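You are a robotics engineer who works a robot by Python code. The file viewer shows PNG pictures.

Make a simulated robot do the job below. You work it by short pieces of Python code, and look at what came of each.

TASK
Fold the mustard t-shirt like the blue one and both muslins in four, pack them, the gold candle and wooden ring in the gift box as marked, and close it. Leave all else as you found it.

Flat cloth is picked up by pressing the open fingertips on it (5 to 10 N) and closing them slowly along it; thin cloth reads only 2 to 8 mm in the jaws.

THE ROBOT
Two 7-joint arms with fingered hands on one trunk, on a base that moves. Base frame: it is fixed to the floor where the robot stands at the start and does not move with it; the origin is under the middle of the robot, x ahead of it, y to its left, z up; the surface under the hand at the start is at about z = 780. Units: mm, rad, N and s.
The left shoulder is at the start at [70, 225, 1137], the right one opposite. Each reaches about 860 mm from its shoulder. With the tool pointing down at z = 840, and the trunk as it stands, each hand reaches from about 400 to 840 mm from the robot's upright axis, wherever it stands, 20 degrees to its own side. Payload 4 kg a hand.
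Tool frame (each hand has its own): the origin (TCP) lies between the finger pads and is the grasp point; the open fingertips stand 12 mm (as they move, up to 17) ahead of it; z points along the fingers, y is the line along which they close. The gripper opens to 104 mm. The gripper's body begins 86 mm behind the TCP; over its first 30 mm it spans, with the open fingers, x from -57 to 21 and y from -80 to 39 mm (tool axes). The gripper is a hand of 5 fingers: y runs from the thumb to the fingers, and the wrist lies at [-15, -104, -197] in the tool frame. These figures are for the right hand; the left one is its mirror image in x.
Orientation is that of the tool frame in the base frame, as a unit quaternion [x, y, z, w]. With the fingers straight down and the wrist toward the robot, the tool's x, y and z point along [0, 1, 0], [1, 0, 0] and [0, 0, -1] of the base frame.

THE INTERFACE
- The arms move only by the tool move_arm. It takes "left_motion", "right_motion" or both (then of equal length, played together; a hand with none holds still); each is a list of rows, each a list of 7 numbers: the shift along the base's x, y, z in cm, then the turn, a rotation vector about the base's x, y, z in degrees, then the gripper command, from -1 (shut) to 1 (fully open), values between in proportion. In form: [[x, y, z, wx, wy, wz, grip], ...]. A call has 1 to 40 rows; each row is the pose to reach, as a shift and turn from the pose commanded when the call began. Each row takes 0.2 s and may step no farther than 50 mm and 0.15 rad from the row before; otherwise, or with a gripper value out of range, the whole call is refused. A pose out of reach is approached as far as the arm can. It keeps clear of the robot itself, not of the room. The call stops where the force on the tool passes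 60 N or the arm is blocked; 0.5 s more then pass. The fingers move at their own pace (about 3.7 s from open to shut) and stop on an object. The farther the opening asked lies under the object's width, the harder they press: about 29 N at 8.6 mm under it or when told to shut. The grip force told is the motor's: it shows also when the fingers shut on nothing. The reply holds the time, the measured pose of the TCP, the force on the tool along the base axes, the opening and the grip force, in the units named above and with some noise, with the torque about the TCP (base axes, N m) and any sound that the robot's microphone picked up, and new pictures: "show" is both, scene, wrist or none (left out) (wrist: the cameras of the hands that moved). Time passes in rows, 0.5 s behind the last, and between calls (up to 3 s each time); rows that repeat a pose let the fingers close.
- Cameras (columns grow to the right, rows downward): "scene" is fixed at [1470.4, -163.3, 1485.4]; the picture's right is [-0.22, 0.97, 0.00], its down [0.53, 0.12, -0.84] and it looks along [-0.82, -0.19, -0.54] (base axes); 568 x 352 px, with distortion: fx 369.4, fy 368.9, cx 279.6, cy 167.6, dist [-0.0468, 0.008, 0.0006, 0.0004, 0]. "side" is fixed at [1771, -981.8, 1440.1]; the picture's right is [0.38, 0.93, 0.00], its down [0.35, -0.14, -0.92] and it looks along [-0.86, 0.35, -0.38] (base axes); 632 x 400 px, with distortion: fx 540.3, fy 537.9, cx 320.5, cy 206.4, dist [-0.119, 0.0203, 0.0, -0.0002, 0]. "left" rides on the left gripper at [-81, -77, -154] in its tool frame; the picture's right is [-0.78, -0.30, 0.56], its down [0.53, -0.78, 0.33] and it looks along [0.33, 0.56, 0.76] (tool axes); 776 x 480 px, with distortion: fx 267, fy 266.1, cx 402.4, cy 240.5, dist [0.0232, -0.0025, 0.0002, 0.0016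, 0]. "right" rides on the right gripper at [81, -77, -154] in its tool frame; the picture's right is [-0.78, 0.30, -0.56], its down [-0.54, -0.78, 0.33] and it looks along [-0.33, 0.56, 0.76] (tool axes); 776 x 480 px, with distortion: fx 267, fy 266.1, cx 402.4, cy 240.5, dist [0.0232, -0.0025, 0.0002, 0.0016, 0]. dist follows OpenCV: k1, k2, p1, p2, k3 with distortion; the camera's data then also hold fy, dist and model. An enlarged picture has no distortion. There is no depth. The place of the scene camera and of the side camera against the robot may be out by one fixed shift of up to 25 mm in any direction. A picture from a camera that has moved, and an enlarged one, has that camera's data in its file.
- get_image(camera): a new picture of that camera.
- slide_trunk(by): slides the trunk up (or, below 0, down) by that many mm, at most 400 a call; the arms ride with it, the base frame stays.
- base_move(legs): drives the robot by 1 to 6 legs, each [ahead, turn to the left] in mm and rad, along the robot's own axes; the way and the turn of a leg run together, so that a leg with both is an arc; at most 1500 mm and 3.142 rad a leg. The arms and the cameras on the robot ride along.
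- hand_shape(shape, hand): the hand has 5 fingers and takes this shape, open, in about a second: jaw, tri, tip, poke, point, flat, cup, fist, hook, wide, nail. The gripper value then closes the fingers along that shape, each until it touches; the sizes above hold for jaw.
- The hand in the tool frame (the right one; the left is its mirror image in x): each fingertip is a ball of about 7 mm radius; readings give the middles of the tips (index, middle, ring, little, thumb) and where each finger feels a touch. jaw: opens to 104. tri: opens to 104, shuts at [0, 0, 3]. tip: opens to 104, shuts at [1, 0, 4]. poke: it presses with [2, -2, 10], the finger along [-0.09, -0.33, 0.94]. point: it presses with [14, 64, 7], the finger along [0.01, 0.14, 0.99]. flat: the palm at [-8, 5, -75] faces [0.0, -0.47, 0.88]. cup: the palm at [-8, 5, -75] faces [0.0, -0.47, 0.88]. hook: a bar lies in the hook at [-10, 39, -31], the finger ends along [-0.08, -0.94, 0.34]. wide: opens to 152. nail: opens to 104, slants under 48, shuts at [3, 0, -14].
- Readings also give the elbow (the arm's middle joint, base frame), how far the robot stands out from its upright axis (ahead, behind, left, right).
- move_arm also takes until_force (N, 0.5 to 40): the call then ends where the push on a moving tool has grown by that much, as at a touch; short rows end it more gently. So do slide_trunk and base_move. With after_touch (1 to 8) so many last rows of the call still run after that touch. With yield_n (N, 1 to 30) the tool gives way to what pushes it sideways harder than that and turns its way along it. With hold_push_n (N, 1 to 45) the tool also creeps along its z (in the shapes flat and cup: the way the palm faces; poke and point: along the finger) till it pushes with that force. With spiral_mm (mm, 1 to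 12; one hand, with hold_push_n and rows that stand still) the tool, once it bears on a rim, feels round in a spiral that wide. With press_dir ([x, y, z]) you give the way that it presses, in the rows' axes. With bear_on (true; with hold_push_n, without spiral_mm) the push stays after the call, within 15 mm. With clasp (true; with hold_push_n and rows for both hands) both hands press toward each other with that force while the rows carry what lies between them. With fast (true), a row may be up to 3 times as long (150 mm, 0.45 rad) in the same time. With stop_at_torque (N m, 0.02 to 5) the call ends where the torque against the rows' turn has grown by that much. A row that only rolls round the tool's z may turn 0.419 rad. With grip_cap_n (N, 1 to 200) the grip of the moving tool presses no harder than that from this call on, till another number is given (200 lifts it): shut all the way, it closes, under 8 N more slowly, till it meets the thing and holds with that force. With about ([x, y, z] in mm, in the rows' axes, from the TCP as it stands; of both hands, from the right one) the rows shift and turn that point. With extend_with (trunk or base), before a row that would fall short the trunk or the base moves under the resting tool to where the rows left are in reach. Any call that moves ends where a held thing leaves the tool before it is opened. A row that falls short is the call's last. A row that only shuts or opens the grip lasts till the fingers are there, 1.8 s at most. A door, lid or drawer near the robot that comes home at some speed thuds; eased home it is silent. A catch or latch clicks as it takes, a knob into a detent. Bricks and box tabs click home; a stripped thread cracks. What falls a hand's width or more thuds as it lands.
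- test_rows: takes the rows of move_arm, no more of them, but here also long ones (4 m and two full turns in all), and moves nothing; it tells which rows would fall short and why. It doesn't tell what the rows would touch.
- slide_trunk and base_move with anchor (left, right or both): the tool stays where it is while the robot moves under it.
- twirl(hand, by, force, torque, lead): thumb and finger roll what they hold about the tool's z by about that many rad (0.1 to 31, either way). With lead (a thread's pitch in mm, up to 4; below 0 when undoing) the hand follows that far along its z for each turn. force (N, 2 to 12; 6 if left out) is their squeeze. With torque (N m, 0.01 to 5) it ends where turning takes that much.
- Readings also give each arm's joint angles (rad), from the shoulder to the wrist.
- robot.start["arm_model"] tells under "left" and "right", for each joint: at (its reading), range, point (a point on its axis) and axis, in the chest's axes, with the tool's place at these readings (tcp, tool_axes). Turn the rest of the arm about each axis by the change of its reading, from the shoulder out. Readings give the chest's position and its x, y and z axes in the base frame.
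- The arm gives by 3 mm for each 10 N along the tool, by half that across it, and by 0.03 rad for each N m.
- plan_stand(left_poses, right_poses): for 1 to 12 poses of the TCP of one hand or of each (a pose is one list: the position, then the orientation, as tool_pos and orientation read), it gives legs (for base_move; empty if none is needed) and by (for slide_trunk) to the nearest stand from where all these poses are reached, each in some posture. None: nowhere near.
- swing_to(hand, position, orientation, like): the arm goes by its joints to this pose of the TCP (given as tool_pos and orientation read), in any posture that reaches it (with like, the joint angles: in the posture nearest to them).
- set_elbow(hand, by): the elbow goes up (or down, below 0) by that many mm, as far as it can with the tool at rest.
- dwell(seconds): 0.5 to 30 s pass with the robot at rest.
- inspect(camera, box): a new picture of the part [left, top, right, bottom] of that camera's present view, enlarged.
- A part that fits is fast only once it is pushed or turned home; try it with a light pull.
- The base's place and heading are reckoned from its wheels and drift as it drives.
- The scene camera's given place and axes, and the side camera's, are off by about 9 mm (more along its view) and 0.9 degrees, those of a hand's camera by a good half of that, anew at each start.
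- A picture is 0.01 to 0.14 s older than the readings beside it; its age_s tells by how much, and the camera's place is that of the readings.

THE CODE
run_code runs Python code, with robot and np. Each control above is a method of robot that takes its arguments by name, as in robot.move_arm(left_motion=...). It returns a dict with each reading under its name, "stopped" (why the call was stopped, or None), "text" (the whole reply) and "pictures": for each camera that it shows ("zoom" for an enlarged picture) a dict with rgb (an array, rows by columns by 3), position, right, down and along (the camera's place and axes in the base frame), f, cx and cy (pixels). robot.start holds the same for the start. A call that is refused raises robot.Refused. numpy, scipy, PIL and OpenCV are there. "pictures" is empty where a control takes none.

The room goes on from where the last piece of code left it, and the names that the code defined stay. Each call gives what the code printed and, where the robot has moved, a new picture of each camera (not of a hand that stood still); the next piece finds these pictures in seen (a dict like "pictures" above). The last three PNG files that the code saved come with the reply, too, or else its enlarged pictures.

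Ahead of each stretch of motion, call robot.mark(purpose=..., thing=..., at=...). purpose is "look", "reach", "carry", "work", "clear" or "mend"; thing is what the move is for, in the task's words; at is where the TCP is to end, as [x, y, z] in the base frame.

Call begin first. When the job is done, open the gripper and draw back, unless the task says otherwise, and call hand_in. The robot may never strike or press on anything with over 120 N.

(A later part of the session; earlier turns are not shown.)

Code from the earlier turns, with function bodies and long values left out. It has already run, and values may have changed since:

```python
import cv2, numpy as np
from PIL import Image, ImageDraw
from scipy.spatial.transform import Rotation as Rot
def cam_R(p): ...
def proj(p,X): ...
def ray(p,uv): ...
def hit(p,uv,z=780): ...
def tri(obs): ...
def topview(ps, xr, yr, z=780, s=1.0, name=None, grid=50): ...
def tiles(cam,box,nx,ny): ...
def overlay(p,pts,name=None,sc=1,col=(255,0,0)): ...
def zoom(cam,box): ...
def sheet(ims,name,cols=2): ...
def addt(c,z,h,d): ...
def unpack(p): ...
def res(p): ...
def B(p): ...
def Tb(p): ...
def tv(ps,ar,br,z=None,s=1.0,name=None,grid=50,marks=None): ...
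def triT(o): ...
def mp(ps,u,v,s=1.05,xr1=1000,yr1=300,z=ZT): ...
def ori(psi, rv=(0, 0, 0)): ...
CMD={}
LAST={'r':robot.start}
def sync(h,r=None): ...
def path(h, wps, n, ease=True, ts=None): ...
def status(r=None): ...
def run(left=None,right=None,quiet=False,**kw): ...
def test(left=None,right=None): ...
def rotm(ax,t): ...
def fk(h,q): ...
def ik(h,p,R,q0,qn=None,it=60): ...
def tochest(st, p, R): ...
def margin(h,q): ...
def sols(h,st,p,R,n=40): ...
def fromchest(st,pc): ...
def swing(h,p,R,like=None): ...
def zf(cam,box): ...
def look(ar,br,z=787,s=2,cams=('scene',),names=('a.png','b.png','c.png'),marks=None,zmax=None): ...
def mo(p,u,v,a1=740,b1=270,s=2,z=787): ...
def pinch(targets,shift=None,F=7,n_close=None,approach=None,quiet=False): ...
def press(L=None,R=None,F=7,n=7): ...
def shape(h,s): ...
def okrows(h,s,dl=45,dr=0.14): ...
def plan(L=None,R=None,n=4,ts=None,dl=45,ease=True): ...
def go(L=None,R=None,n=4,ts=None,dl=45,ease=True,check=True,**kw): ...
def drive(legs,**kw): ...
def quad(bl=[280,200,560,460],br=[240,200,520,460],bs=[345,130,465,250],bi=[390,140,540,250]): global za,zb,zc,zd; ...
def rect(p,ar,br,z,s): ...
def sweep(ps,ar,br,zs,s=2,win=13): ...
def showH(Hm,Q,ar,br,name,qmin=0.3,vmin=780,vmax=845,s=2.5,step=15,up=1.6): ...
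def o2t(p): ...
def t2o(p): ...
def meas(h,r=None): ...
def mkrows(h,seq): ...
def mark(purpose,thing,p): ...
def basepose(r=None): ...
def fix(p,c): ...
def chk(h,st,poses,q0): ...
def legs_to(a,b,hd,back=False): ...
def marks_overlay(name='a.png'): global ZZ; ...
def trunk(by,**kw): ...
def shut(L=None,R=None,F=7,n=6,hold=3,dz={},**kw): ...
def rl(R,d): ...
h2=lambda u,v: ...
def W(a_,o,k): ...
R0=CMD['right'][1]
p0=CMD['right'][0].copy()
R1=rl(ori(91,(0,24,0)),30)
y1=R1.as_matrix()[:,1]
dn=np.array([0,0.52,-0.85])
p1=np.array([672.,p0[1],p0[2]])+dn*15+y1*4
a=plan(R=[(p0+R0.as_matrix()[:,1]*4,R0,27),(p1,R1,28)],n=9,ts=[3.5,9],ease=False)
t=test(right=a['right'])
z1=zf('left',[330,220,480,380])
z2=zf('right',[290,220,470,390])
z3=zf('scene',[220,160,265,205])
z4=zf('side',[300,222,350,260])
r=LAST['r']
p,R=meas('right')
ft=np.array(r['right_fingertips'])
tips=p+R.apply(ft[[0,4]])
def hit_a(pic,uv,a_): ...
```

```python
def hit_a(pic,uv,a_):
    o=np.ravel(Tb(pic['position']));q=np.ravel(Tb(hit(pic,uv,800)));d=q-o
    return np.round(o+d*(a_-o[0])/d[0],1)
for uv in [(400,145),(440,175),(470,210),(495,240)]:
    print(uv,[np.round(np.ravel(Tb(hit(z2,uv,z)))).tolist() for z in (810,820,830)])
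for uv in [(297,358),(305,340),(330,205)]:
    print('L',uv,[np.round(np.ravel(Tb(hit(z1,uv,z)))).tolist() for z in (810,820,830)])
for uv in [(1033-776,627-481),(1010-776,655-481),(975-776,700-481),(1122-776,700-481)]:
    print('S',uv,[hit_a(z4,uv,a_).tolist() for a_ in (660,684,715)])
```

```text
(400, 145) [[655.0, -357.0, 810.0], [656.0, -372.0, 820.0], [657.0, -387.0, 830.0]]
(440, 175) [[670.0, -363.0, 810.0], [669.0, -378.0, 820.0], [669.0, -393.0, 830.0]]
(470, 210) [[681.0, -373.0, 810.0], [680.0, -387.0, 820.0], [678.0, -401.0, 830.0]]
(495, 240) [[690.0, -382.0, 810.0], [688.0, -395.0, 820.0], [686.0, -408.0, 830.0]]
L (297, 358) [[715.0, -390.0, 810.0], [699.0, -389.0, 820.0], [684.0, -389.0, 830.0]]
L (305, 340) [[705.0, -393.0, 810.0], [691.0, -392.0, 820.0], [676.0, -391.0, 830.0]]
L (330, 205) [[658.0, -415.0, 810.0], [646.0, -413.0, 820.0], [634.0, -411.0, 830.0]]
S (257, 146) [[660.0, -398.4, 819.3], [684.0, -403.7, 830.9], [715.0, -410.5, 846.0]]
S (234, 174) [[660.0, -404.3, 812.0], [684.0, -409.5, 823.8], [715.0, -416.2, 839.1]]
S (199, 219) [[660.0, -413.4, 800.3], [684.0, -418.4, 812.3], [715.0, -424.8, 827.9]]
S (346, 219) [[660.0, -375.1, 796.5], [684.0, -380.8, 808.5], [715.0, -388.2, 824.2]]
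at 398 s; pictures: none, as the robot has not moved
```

```python
R2=rl(ori(91,(0,24,0)),16);p2=np.array([671.,-395,813])
mark('mend','purple muslin',p2)
r=go(R=[((672,-396,826),rl(ori(91,(0,24,0)),22),46),(p2,R2,50)],n=8,ts=[4,8],ease=False)
z1=zf('left',[330,220,480,380]);z2=zf('right',[290,220,470,390]);z3=zf('scene',[220,160,265,205]);z4=zf('side',[300,222,350,260])
sheet([Image.fromarray(z['rgb']) for z in(z1,z2,z3,z4)],'a.png')
```

```text
t 399.8 stopped: None
left [ 622.5 -401.9  837.7] y [ 0.01 -0.9  -0.43] z [ 0.4   0.4  -0.82] F [ 0.4  2.4 -0.2] open 8.2 grip 6.7 err [ 0.5  0.1 -0.3] elb [ 502.  -90. 1112.]
right [ 671.3 -395.   812.3] y [-0.02  0.96  0.28] z [-0.4   0.25 -0.88] F [1.1 0.9 2.9] open 49.3 grip 0.0 err [ 0.3  0.  -0.7] elb [ 466. -599. 1010.]
at 400 s; pictures: scene, right, side, a.png
```

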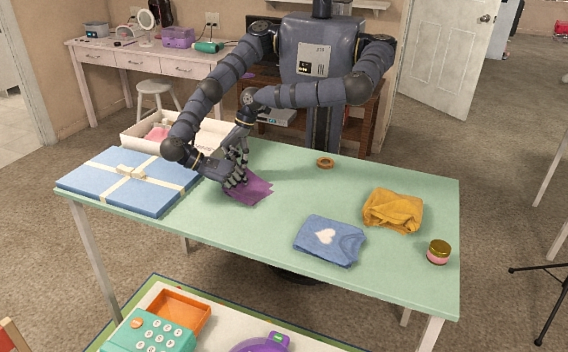

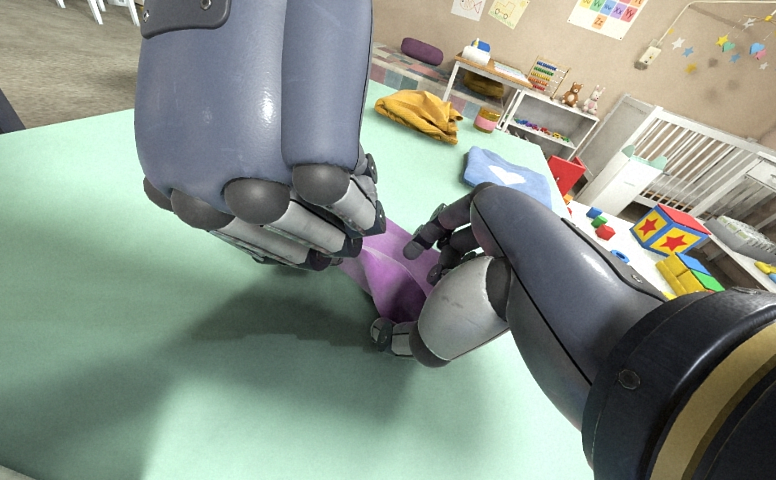

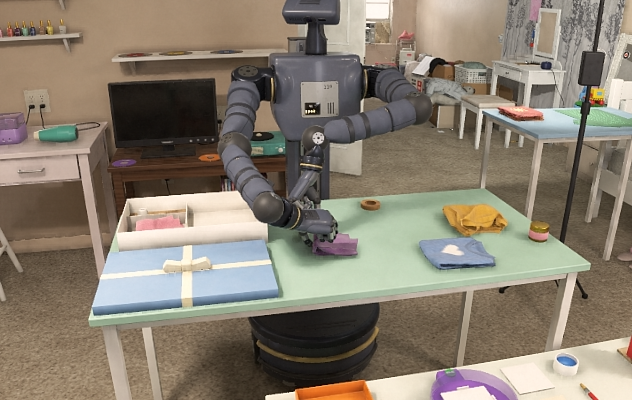

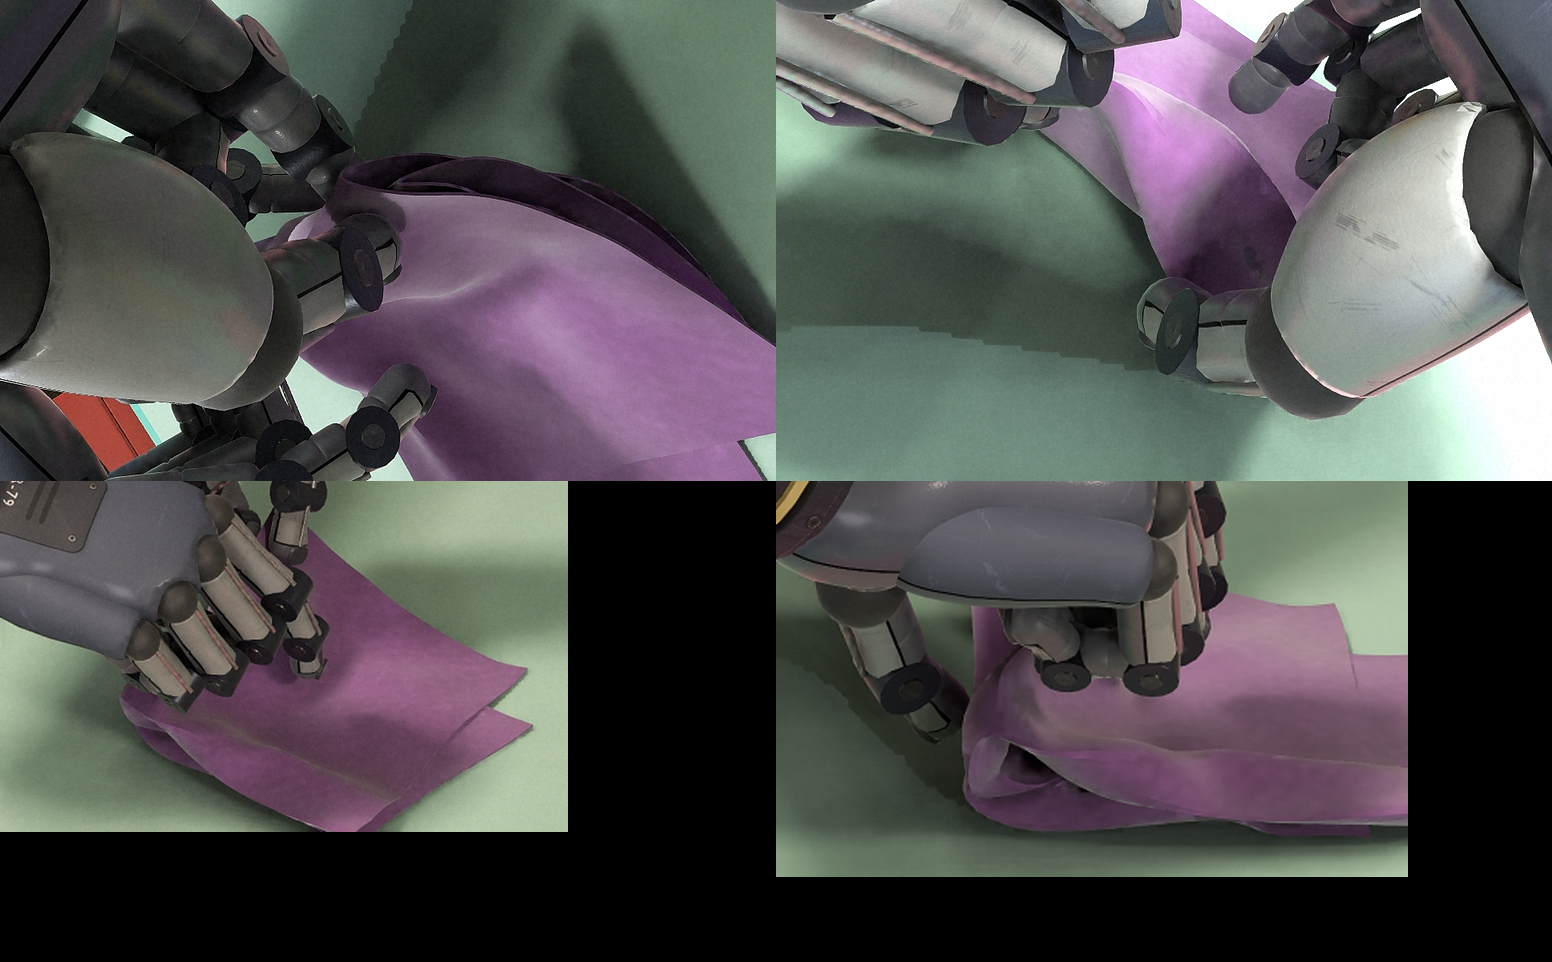

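```python
p3=np.array([671.,-398,805.5])
r=go(R=[((671,-396,807),R2,36),(p3,R2,0),(p3,R2,0)],n=13,ts=[3,10,13],ease=False,grip_cap_n=16)
z1=zf('left',[330,220,480,380]);z2=zf('right',[320,220,470,360]);z3=zf('scene',[220,160,265,205]);z4=zf('side',[300,222,350,260])
sheet([Image.fromarray(z['rgb']) for z in(z1,z2,z3,z4)],'a.png')
```

```text
t 403.1 stopped: None
left [ 622.5 -401.9  837.6] y [ 0.01 -0.9  -0.43] z [ 0.4   0.4  -0.82] F [ 0.6  2.2 -0.4] open 8.2 grip 6.2 err [ 0.5  0.1 -0.4] elb [ 502.  -90. 1112.]
right [ 671.5 -398.1  805.1] y [-0.02  0.96  0.29] z [-0.4   0.25 -0.88] F [-1.1  2.4  2. ] open 7.8 grip 15.8 err [ 0.5 -0.1 -0.4] elb [ 467. -594. 1009.]
at 403 s; pictures: scene, right, side, a.png
```

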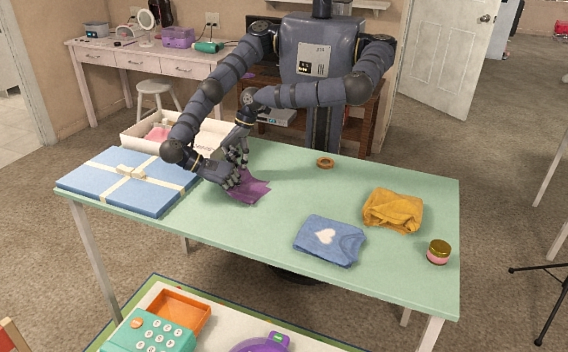

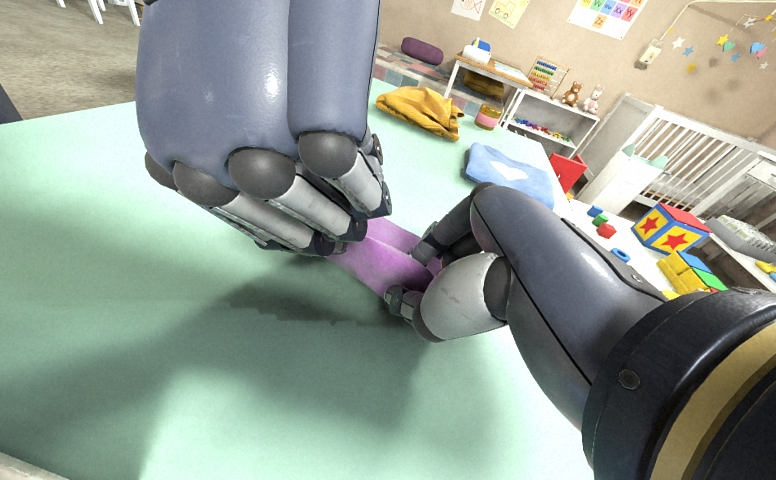

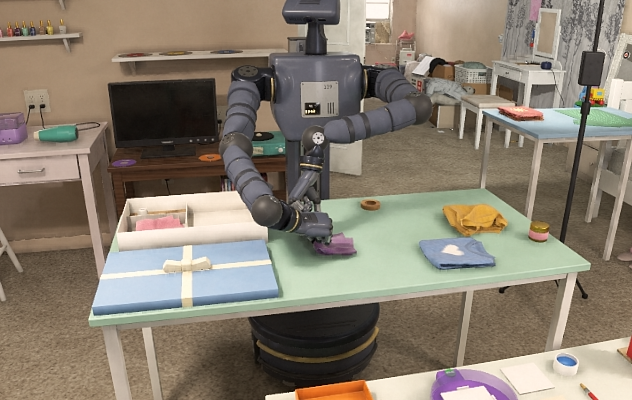

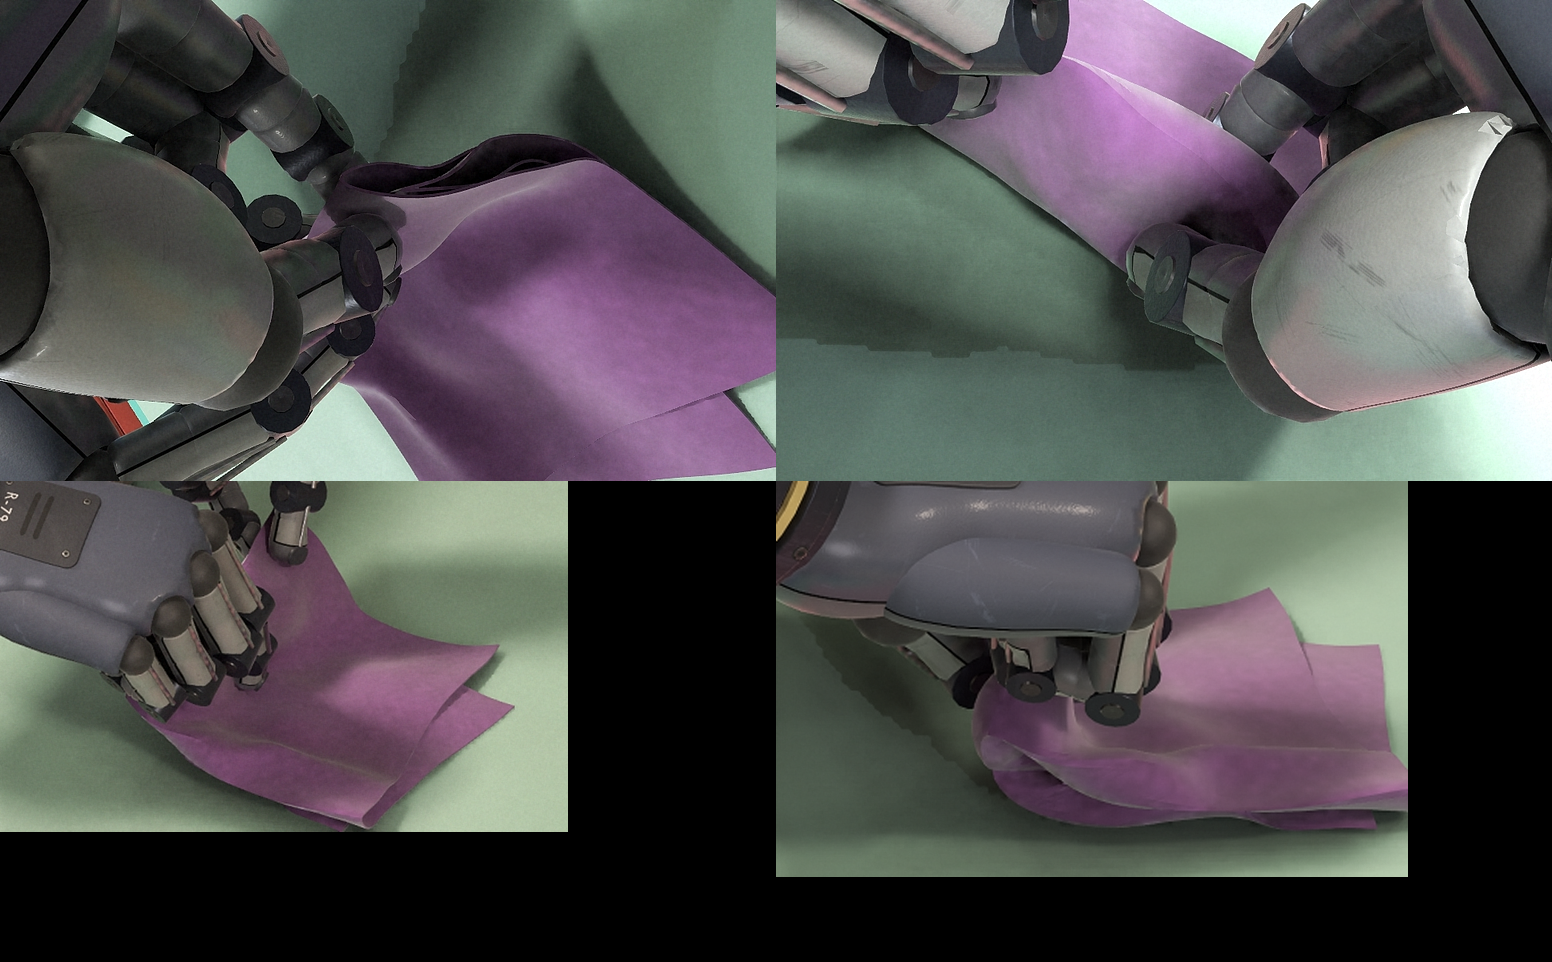

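```python
mark('clear','purple muslin',(560,-270,880))
R0=CMD['left'][1];p0=CMD['left'][0].copy()
r=go([(p0,R0,24),(p0+[-22,-6,20],R0,28),((575,-350,885),ori(-85,(0,-20,0)),32),((560,-240,885),ori(-70,(0,-8,0)),36)],n=13,ts=[3,6,9,13],quiet=True)
mark('carry','purple muslin',(668,-385,885))
r=go(R=[((671,-395,830),rl(ori(91,(0,20,0)),12),None),((668,-385,885),rl(ori(90,(0,12,0)),4),None)],n=6)
z1=zf('left',[330,50,490,200]);z2=zf('right',[280,200,470,380]);z3=zf('scene',[220,140,290,205]);z4=zf('side',[295,200,365,265])
sheet([Image.fromarray(z['rgb']) for z in(z1,z2,z3,z4)],'a.png')
```

```text
t 409.6 stopped: None
left [ 560.3 -240.   884.7] y [ 0.34 -0.94  0.05] z [ 0.14  0.   -0.99] F [-0.3 -0.7 -0.5] open 36.6 grip 0.0 err [ 0.3 -0.  -0.3] elb [ 403.  153. 1100.]
right [ 668.  -385.1  884.6] y [0.   1.   0.07] z [-0.21  0.07 -0.98] F [ 0.2  2.5 -0.4] open 7.8 grip 15.7 err [-0.  -0.1 -0.4] elb [ 458. -662. 1043.]
at 410 s; pictures: scene, right, left, side, a.png
```

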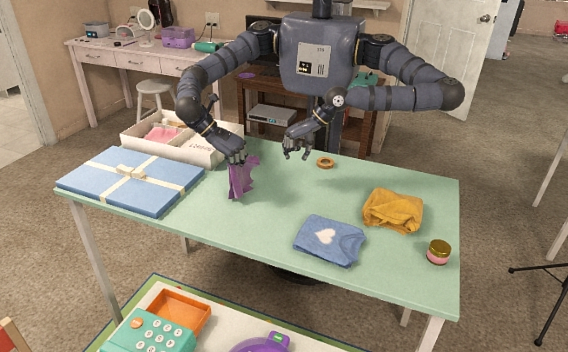

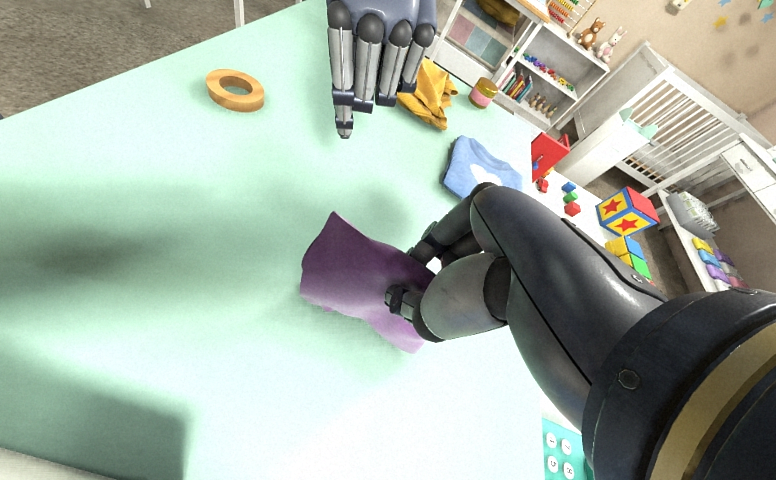

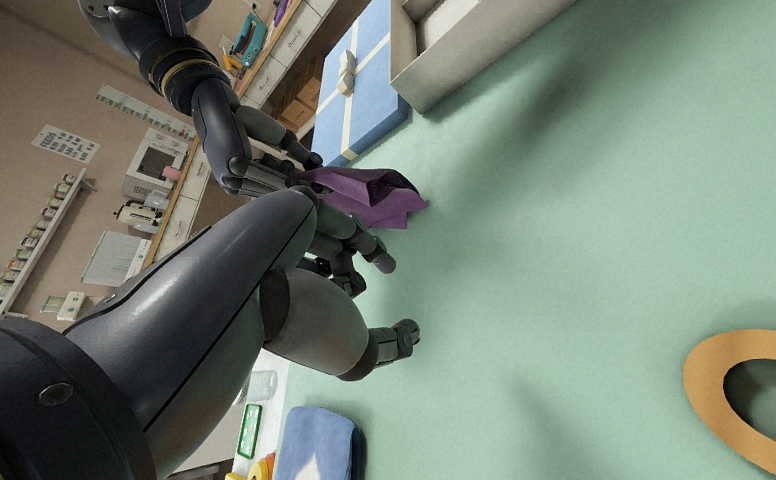

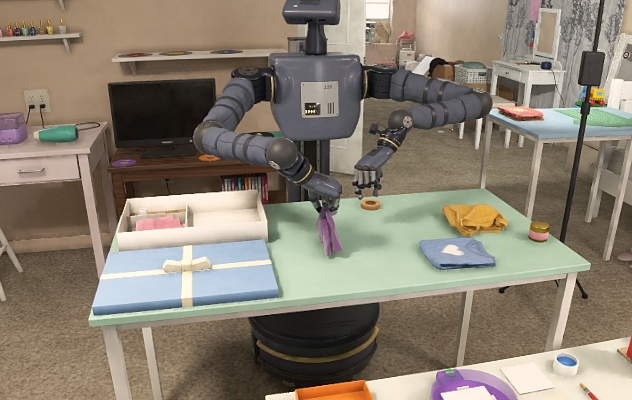

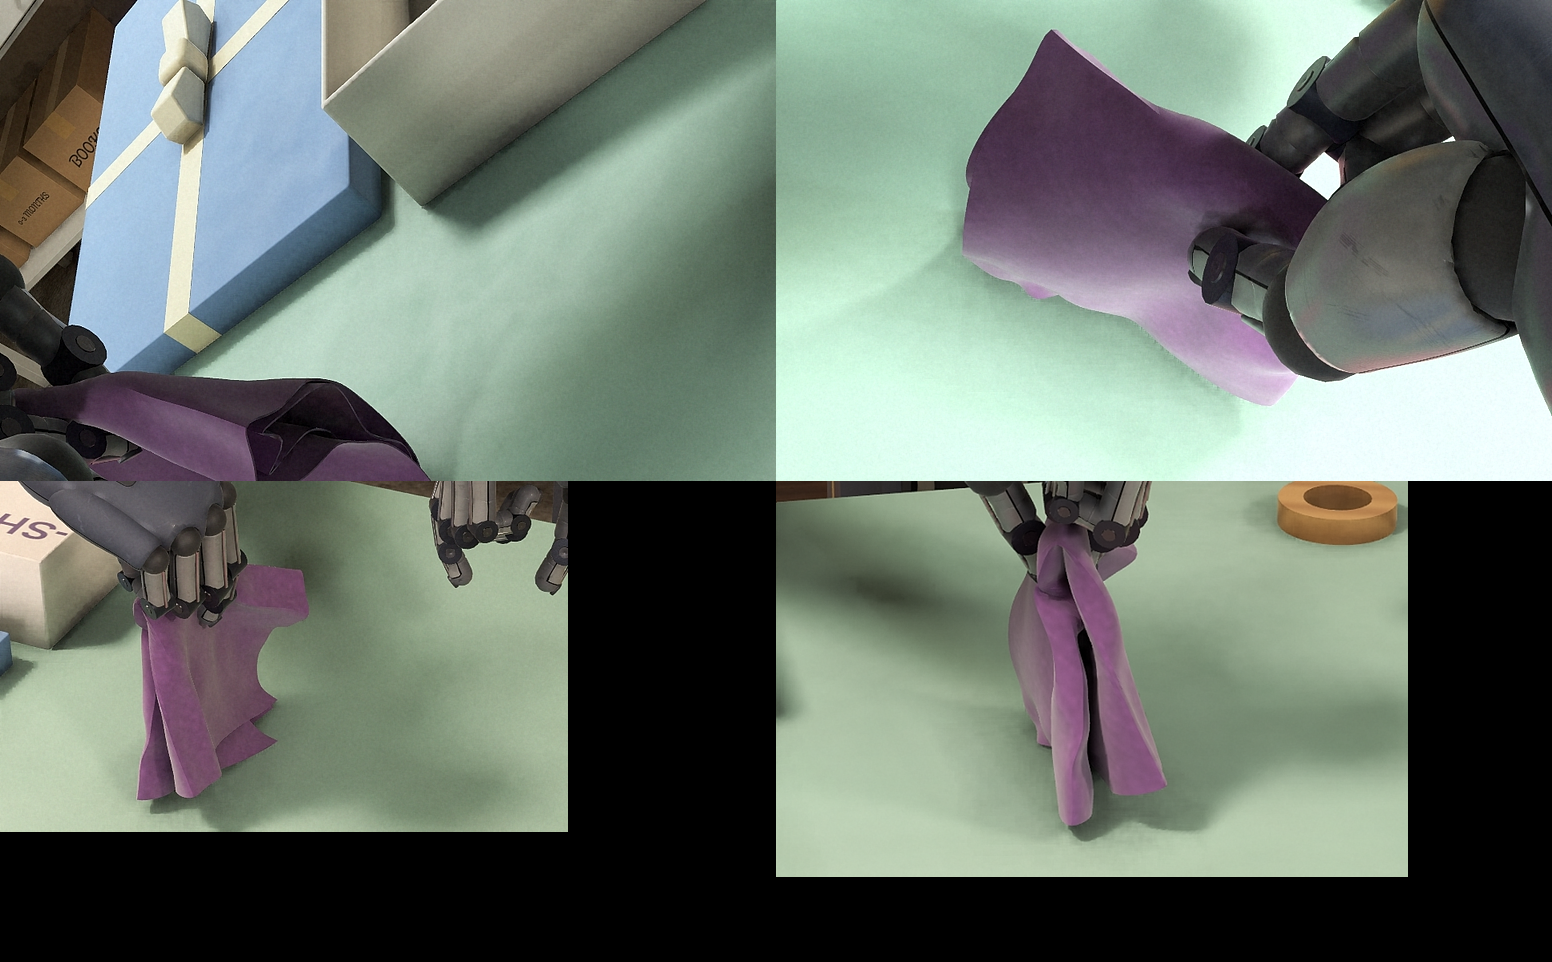

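```python
def oT(psi,lean=0,pitch=0): return ori(psi)*Rot.from_rotvec(np.radians([pitch,0,0]))*Rot.from_rotvec(np.radians([0,lean,0]))
print(np.round(oT(90,12).as_matrix()[:,2],2),np.round(oT(0,6,-25).as_matrix()[:,2],2))
mark('carry','purple muslin',(645,-836,922))
r=go(R=[((670,-400,940),oT(85,11),None),((675,-500,975),oT(66,10),None),((672,-690,975),oT(26,8),None),((668,-808,950),oT(4,7),None),((648,-836,922),oT(0,7),None)],n=21,ts=[1.2,2.5,4.2,5.6,6.6])
quad(bl=[280,0,440,140],br=[240,180,500,400],bs=[105,95,185,175],bi=[105,180,195,265])
```

```text
[-0.21  0.   -0.98] [ 0.42  0.1  -0.9 ]
t 415.6 stopped: None
left [ 560.2 -240.1  884.8] y [ 0.34 -0.94  0.05] z [ 0.14  0.   -0.99] F [-0.7 -0.7 -1.1] open 36.6 grip 0.0 err [ 0.2 -0.1 -0.2] elb [ 403.  153. 1100.]
right [ 647.7 -836.1  922.2] y [1. 0. 0.] z [ 0.    0.12 -0.99] F [2.4 0.3 0.8] open 7.7 grip 15.7 err [-0.3 -0.1  0.2] elb [ 233. -854. 1115.]
at 416 s; pictures: scene, right, side, a.png
```

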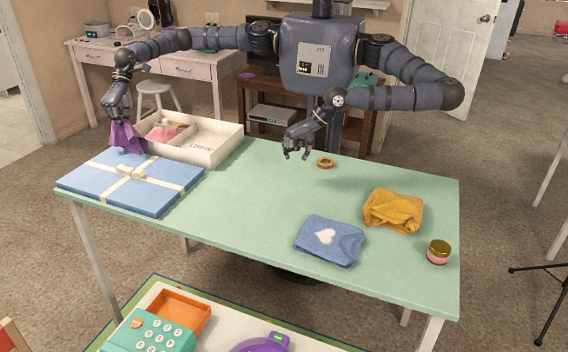

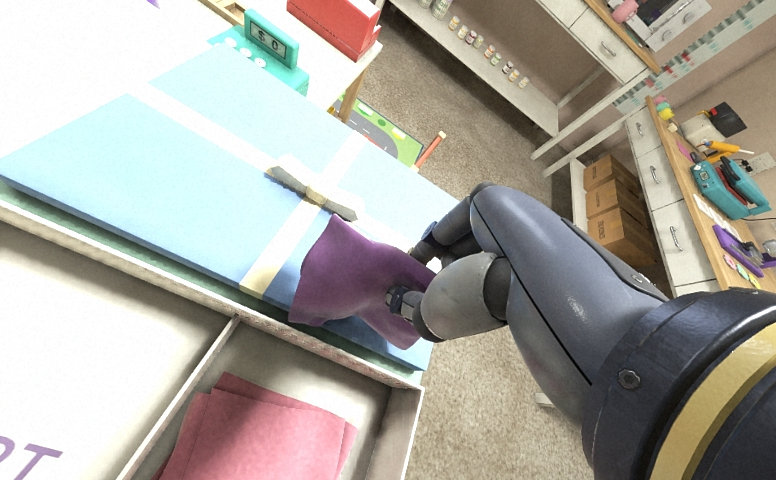

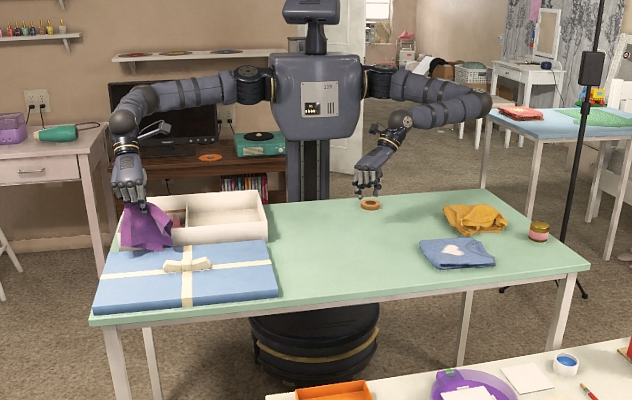

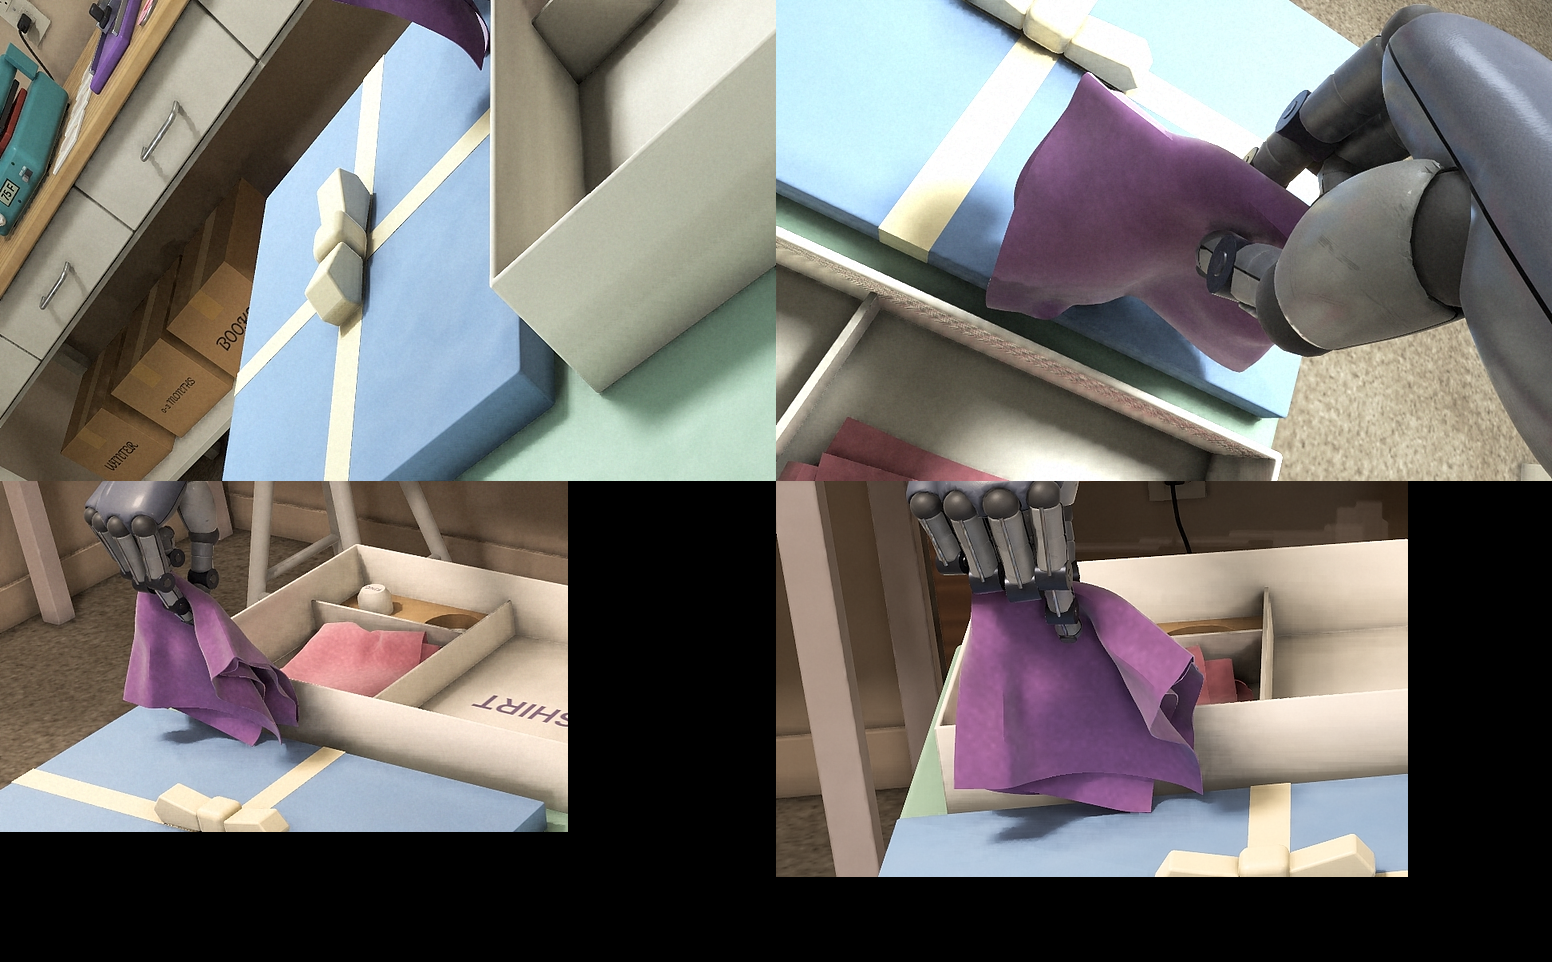

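```python
mark('carry','purple muslin',(484,-836,838))
r=go(R=[((612,-836,915),oT(0,6,-36),None),((560,-836,895),oT(0,5,-42),None),((515,-836,865),oT(0,4,-38),None),((482,-836,840),oT(0,3,-32),None)],n=16,ts=[1.8,3.2,4.6,6])
quad(bl=[300,0,440,120],br=[240,120,500,380],bs=[120,100,195,160],bi=[110,180,205,250])
```

```text
t 420.4 stopped: None
left [ 560.4 -240.1  884.6] y [ 0.34 -0.94  0.05] z [ 0.14  0.   -0.99] F [-1.  -0.5 -1.2] open 36.6 grip 0.0 err [ 0.4 -0.1 -0.4] elb [ 403.  153. 1099.]
right [ 481.8 -836.   839.7] y [0.85 0.   0.53] z [ 0.53  0.06 -0.85] F [1.4 0.4 2.2] open 7.8 grip 15.6 err [-0.2  0.  -0.3] elb [ 1.00e+00 -8.03e+02  1.05e+03]
at 421 s; pictures: scene, right, side, a.png
```

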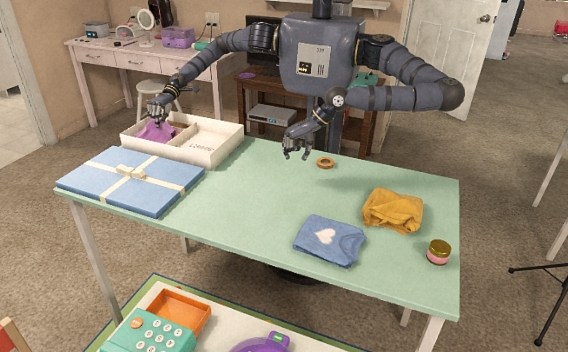

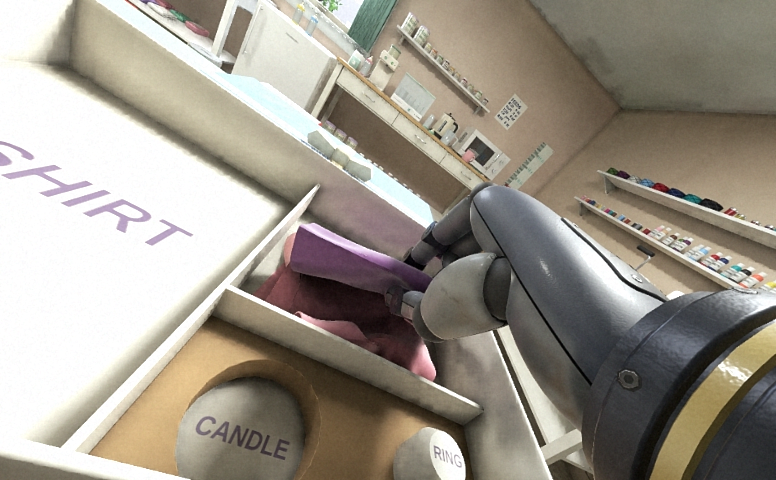

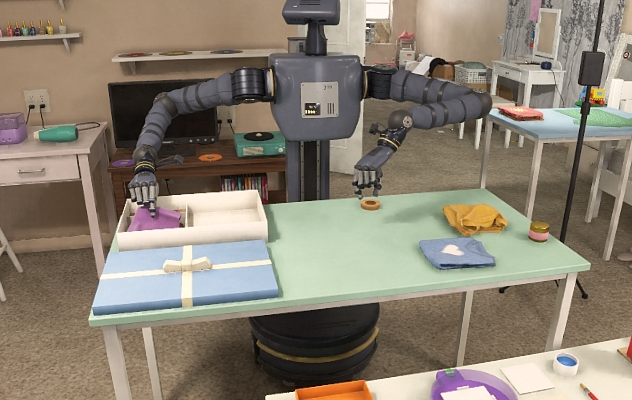

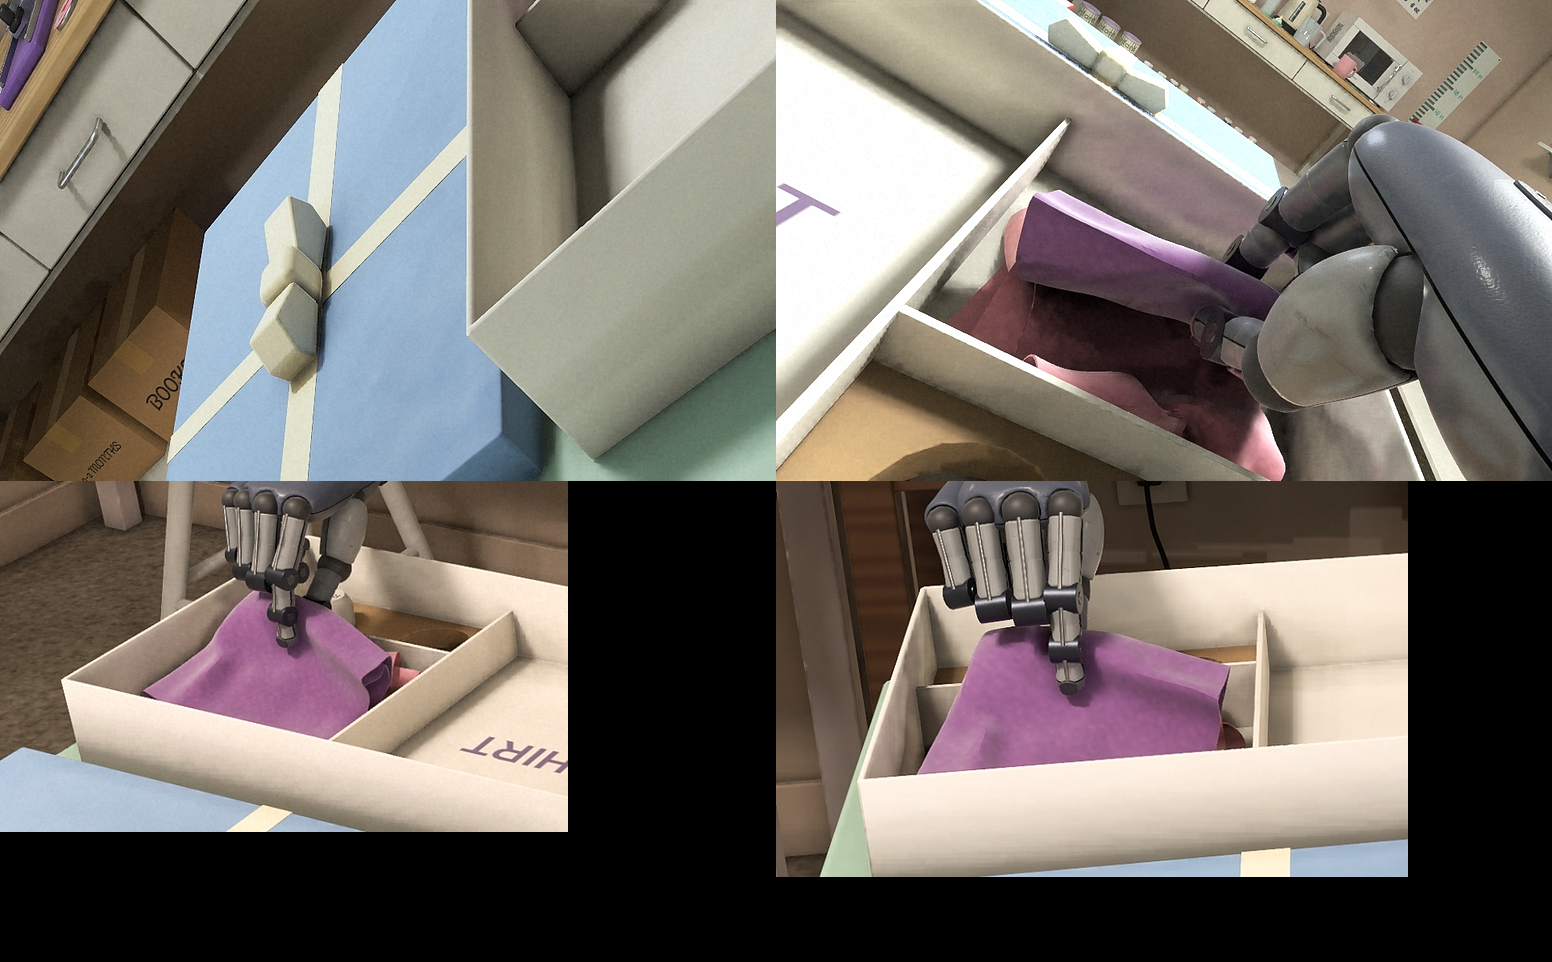

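```python
Rr=oT(0,2,-28);M=Rr.as_matrix();p0=np.array([479.,-834,824])
mark('carry','purple muslin',p0)
r=go(R=[(p0,Rr,0)],n=3,quiet=True)
mark('clear','purple muslin',(470,-800,905))
r=go(R=[(p0+M[:,1]*4,Rr,22),(p0+M[:,1]*5,Rr,24),(p0+M[:,1]*3-M[:,2]*42,Rr,26),((470,-800,905),oT(8,0,-8),28)],n=11,ts=[2.5,4,7.5,11],ease=False)
quad(bl=[300,0,440,120],br=[240,170,480,400],bs=[120,100,195,160],bi=[110,180,205,250])
tv([fix(robot.get_image(camera='right')['pictures']['right'],'right')],(420,620),(-930,-720),z=800,s=3,name='b.png')
```

```text
t 424.6 stopped: None
left [ 559.6 -240.4  885. ] y [ 0.34 -0.94  0.05] z [ 0.14 -0.   -0.99] F [-0.4 -0.4 -0.6] open 36.6 grip 0.1 err [-0.4 -0.4  0. ] elb [ 403.  153. 1100.]
right [ 470.  -800.   904.7] y [0.98 0.14 0.14] z [ 0.14  0.01 -0.99] F [-0.4  1.4 -1.4] open 26.4 grip 0.1 err [ 0.  -0.  -0.3] elb [  87. -825. 1262.]
at 425 s; pictures: scene, right, side, a.png, b.png
```

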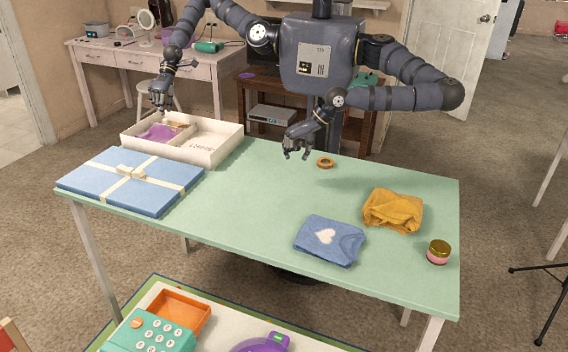

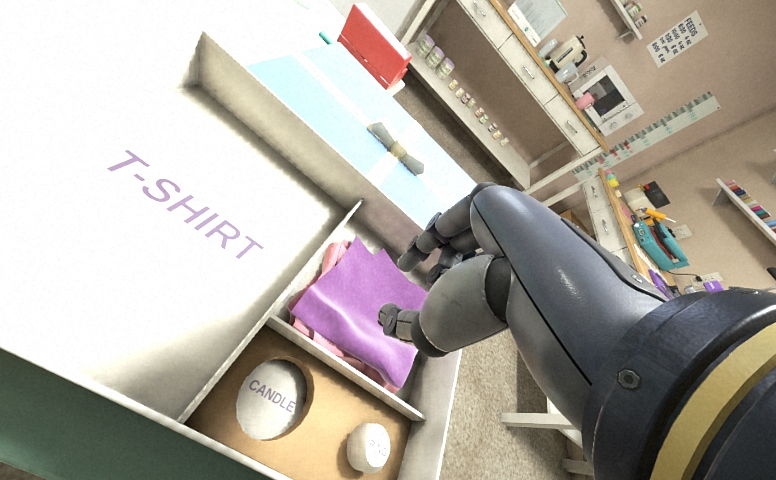

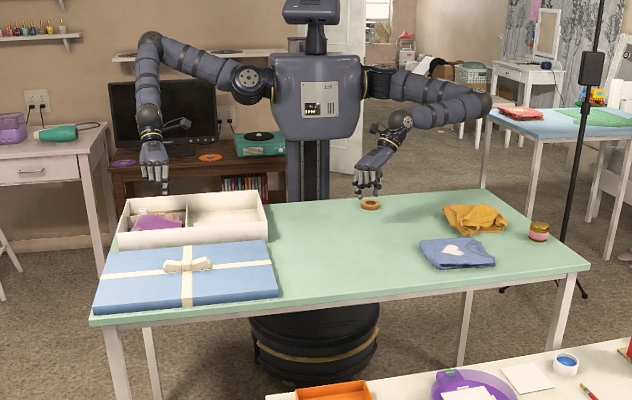

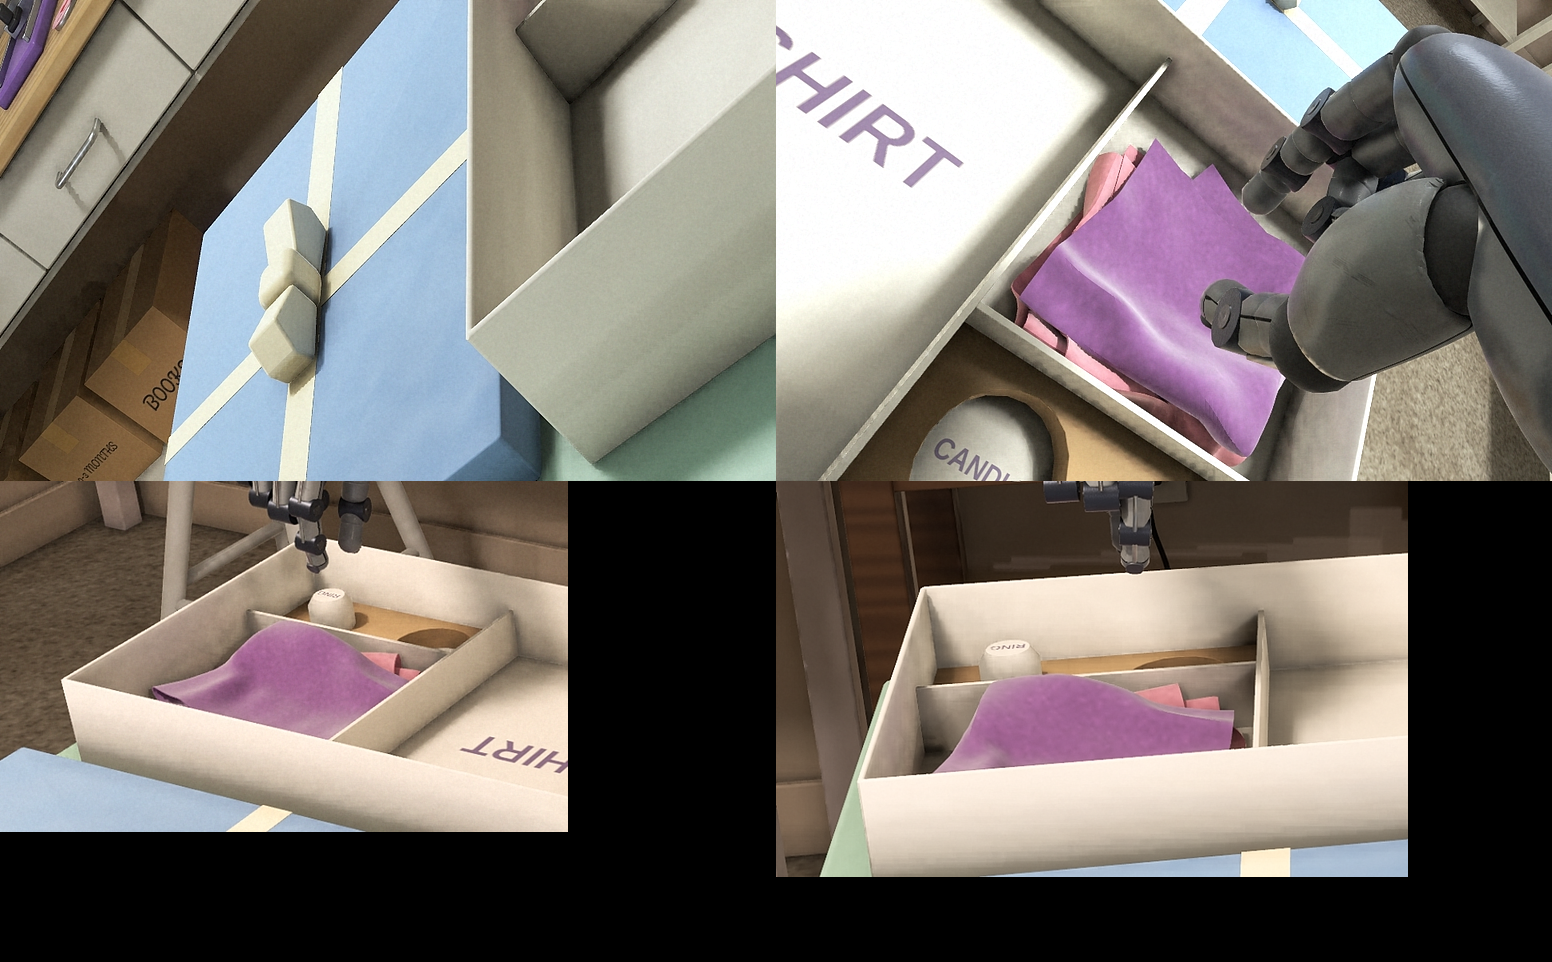

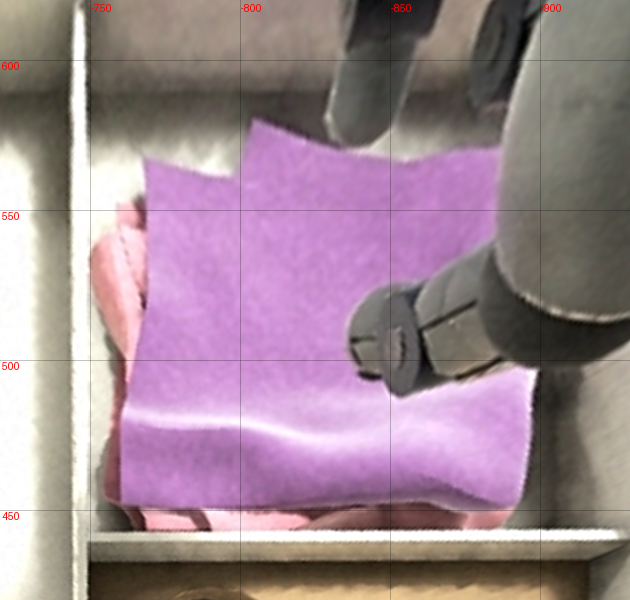

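```python
z1=zf('right',[315,220,425,300]);z2=zf('right',[280,225,440,400]);z3=zf('scene',[135,118,185,150]);z4=zf('side',[122,203,190,238])
sheet([Image.fromarray(z['rgb']) for z in(z1,z2,z3,z4)],'a.png')
g=np.array(z1['rgb']).astype(float);g=np.clip((g-60)*1.6,0,255).astype(np.uint8)
Image.fromarray(g).resize((1552,960),Image.LANCZOS).save('b.png')
```

```text
at 425 s; pictures: a.png, b.png
```

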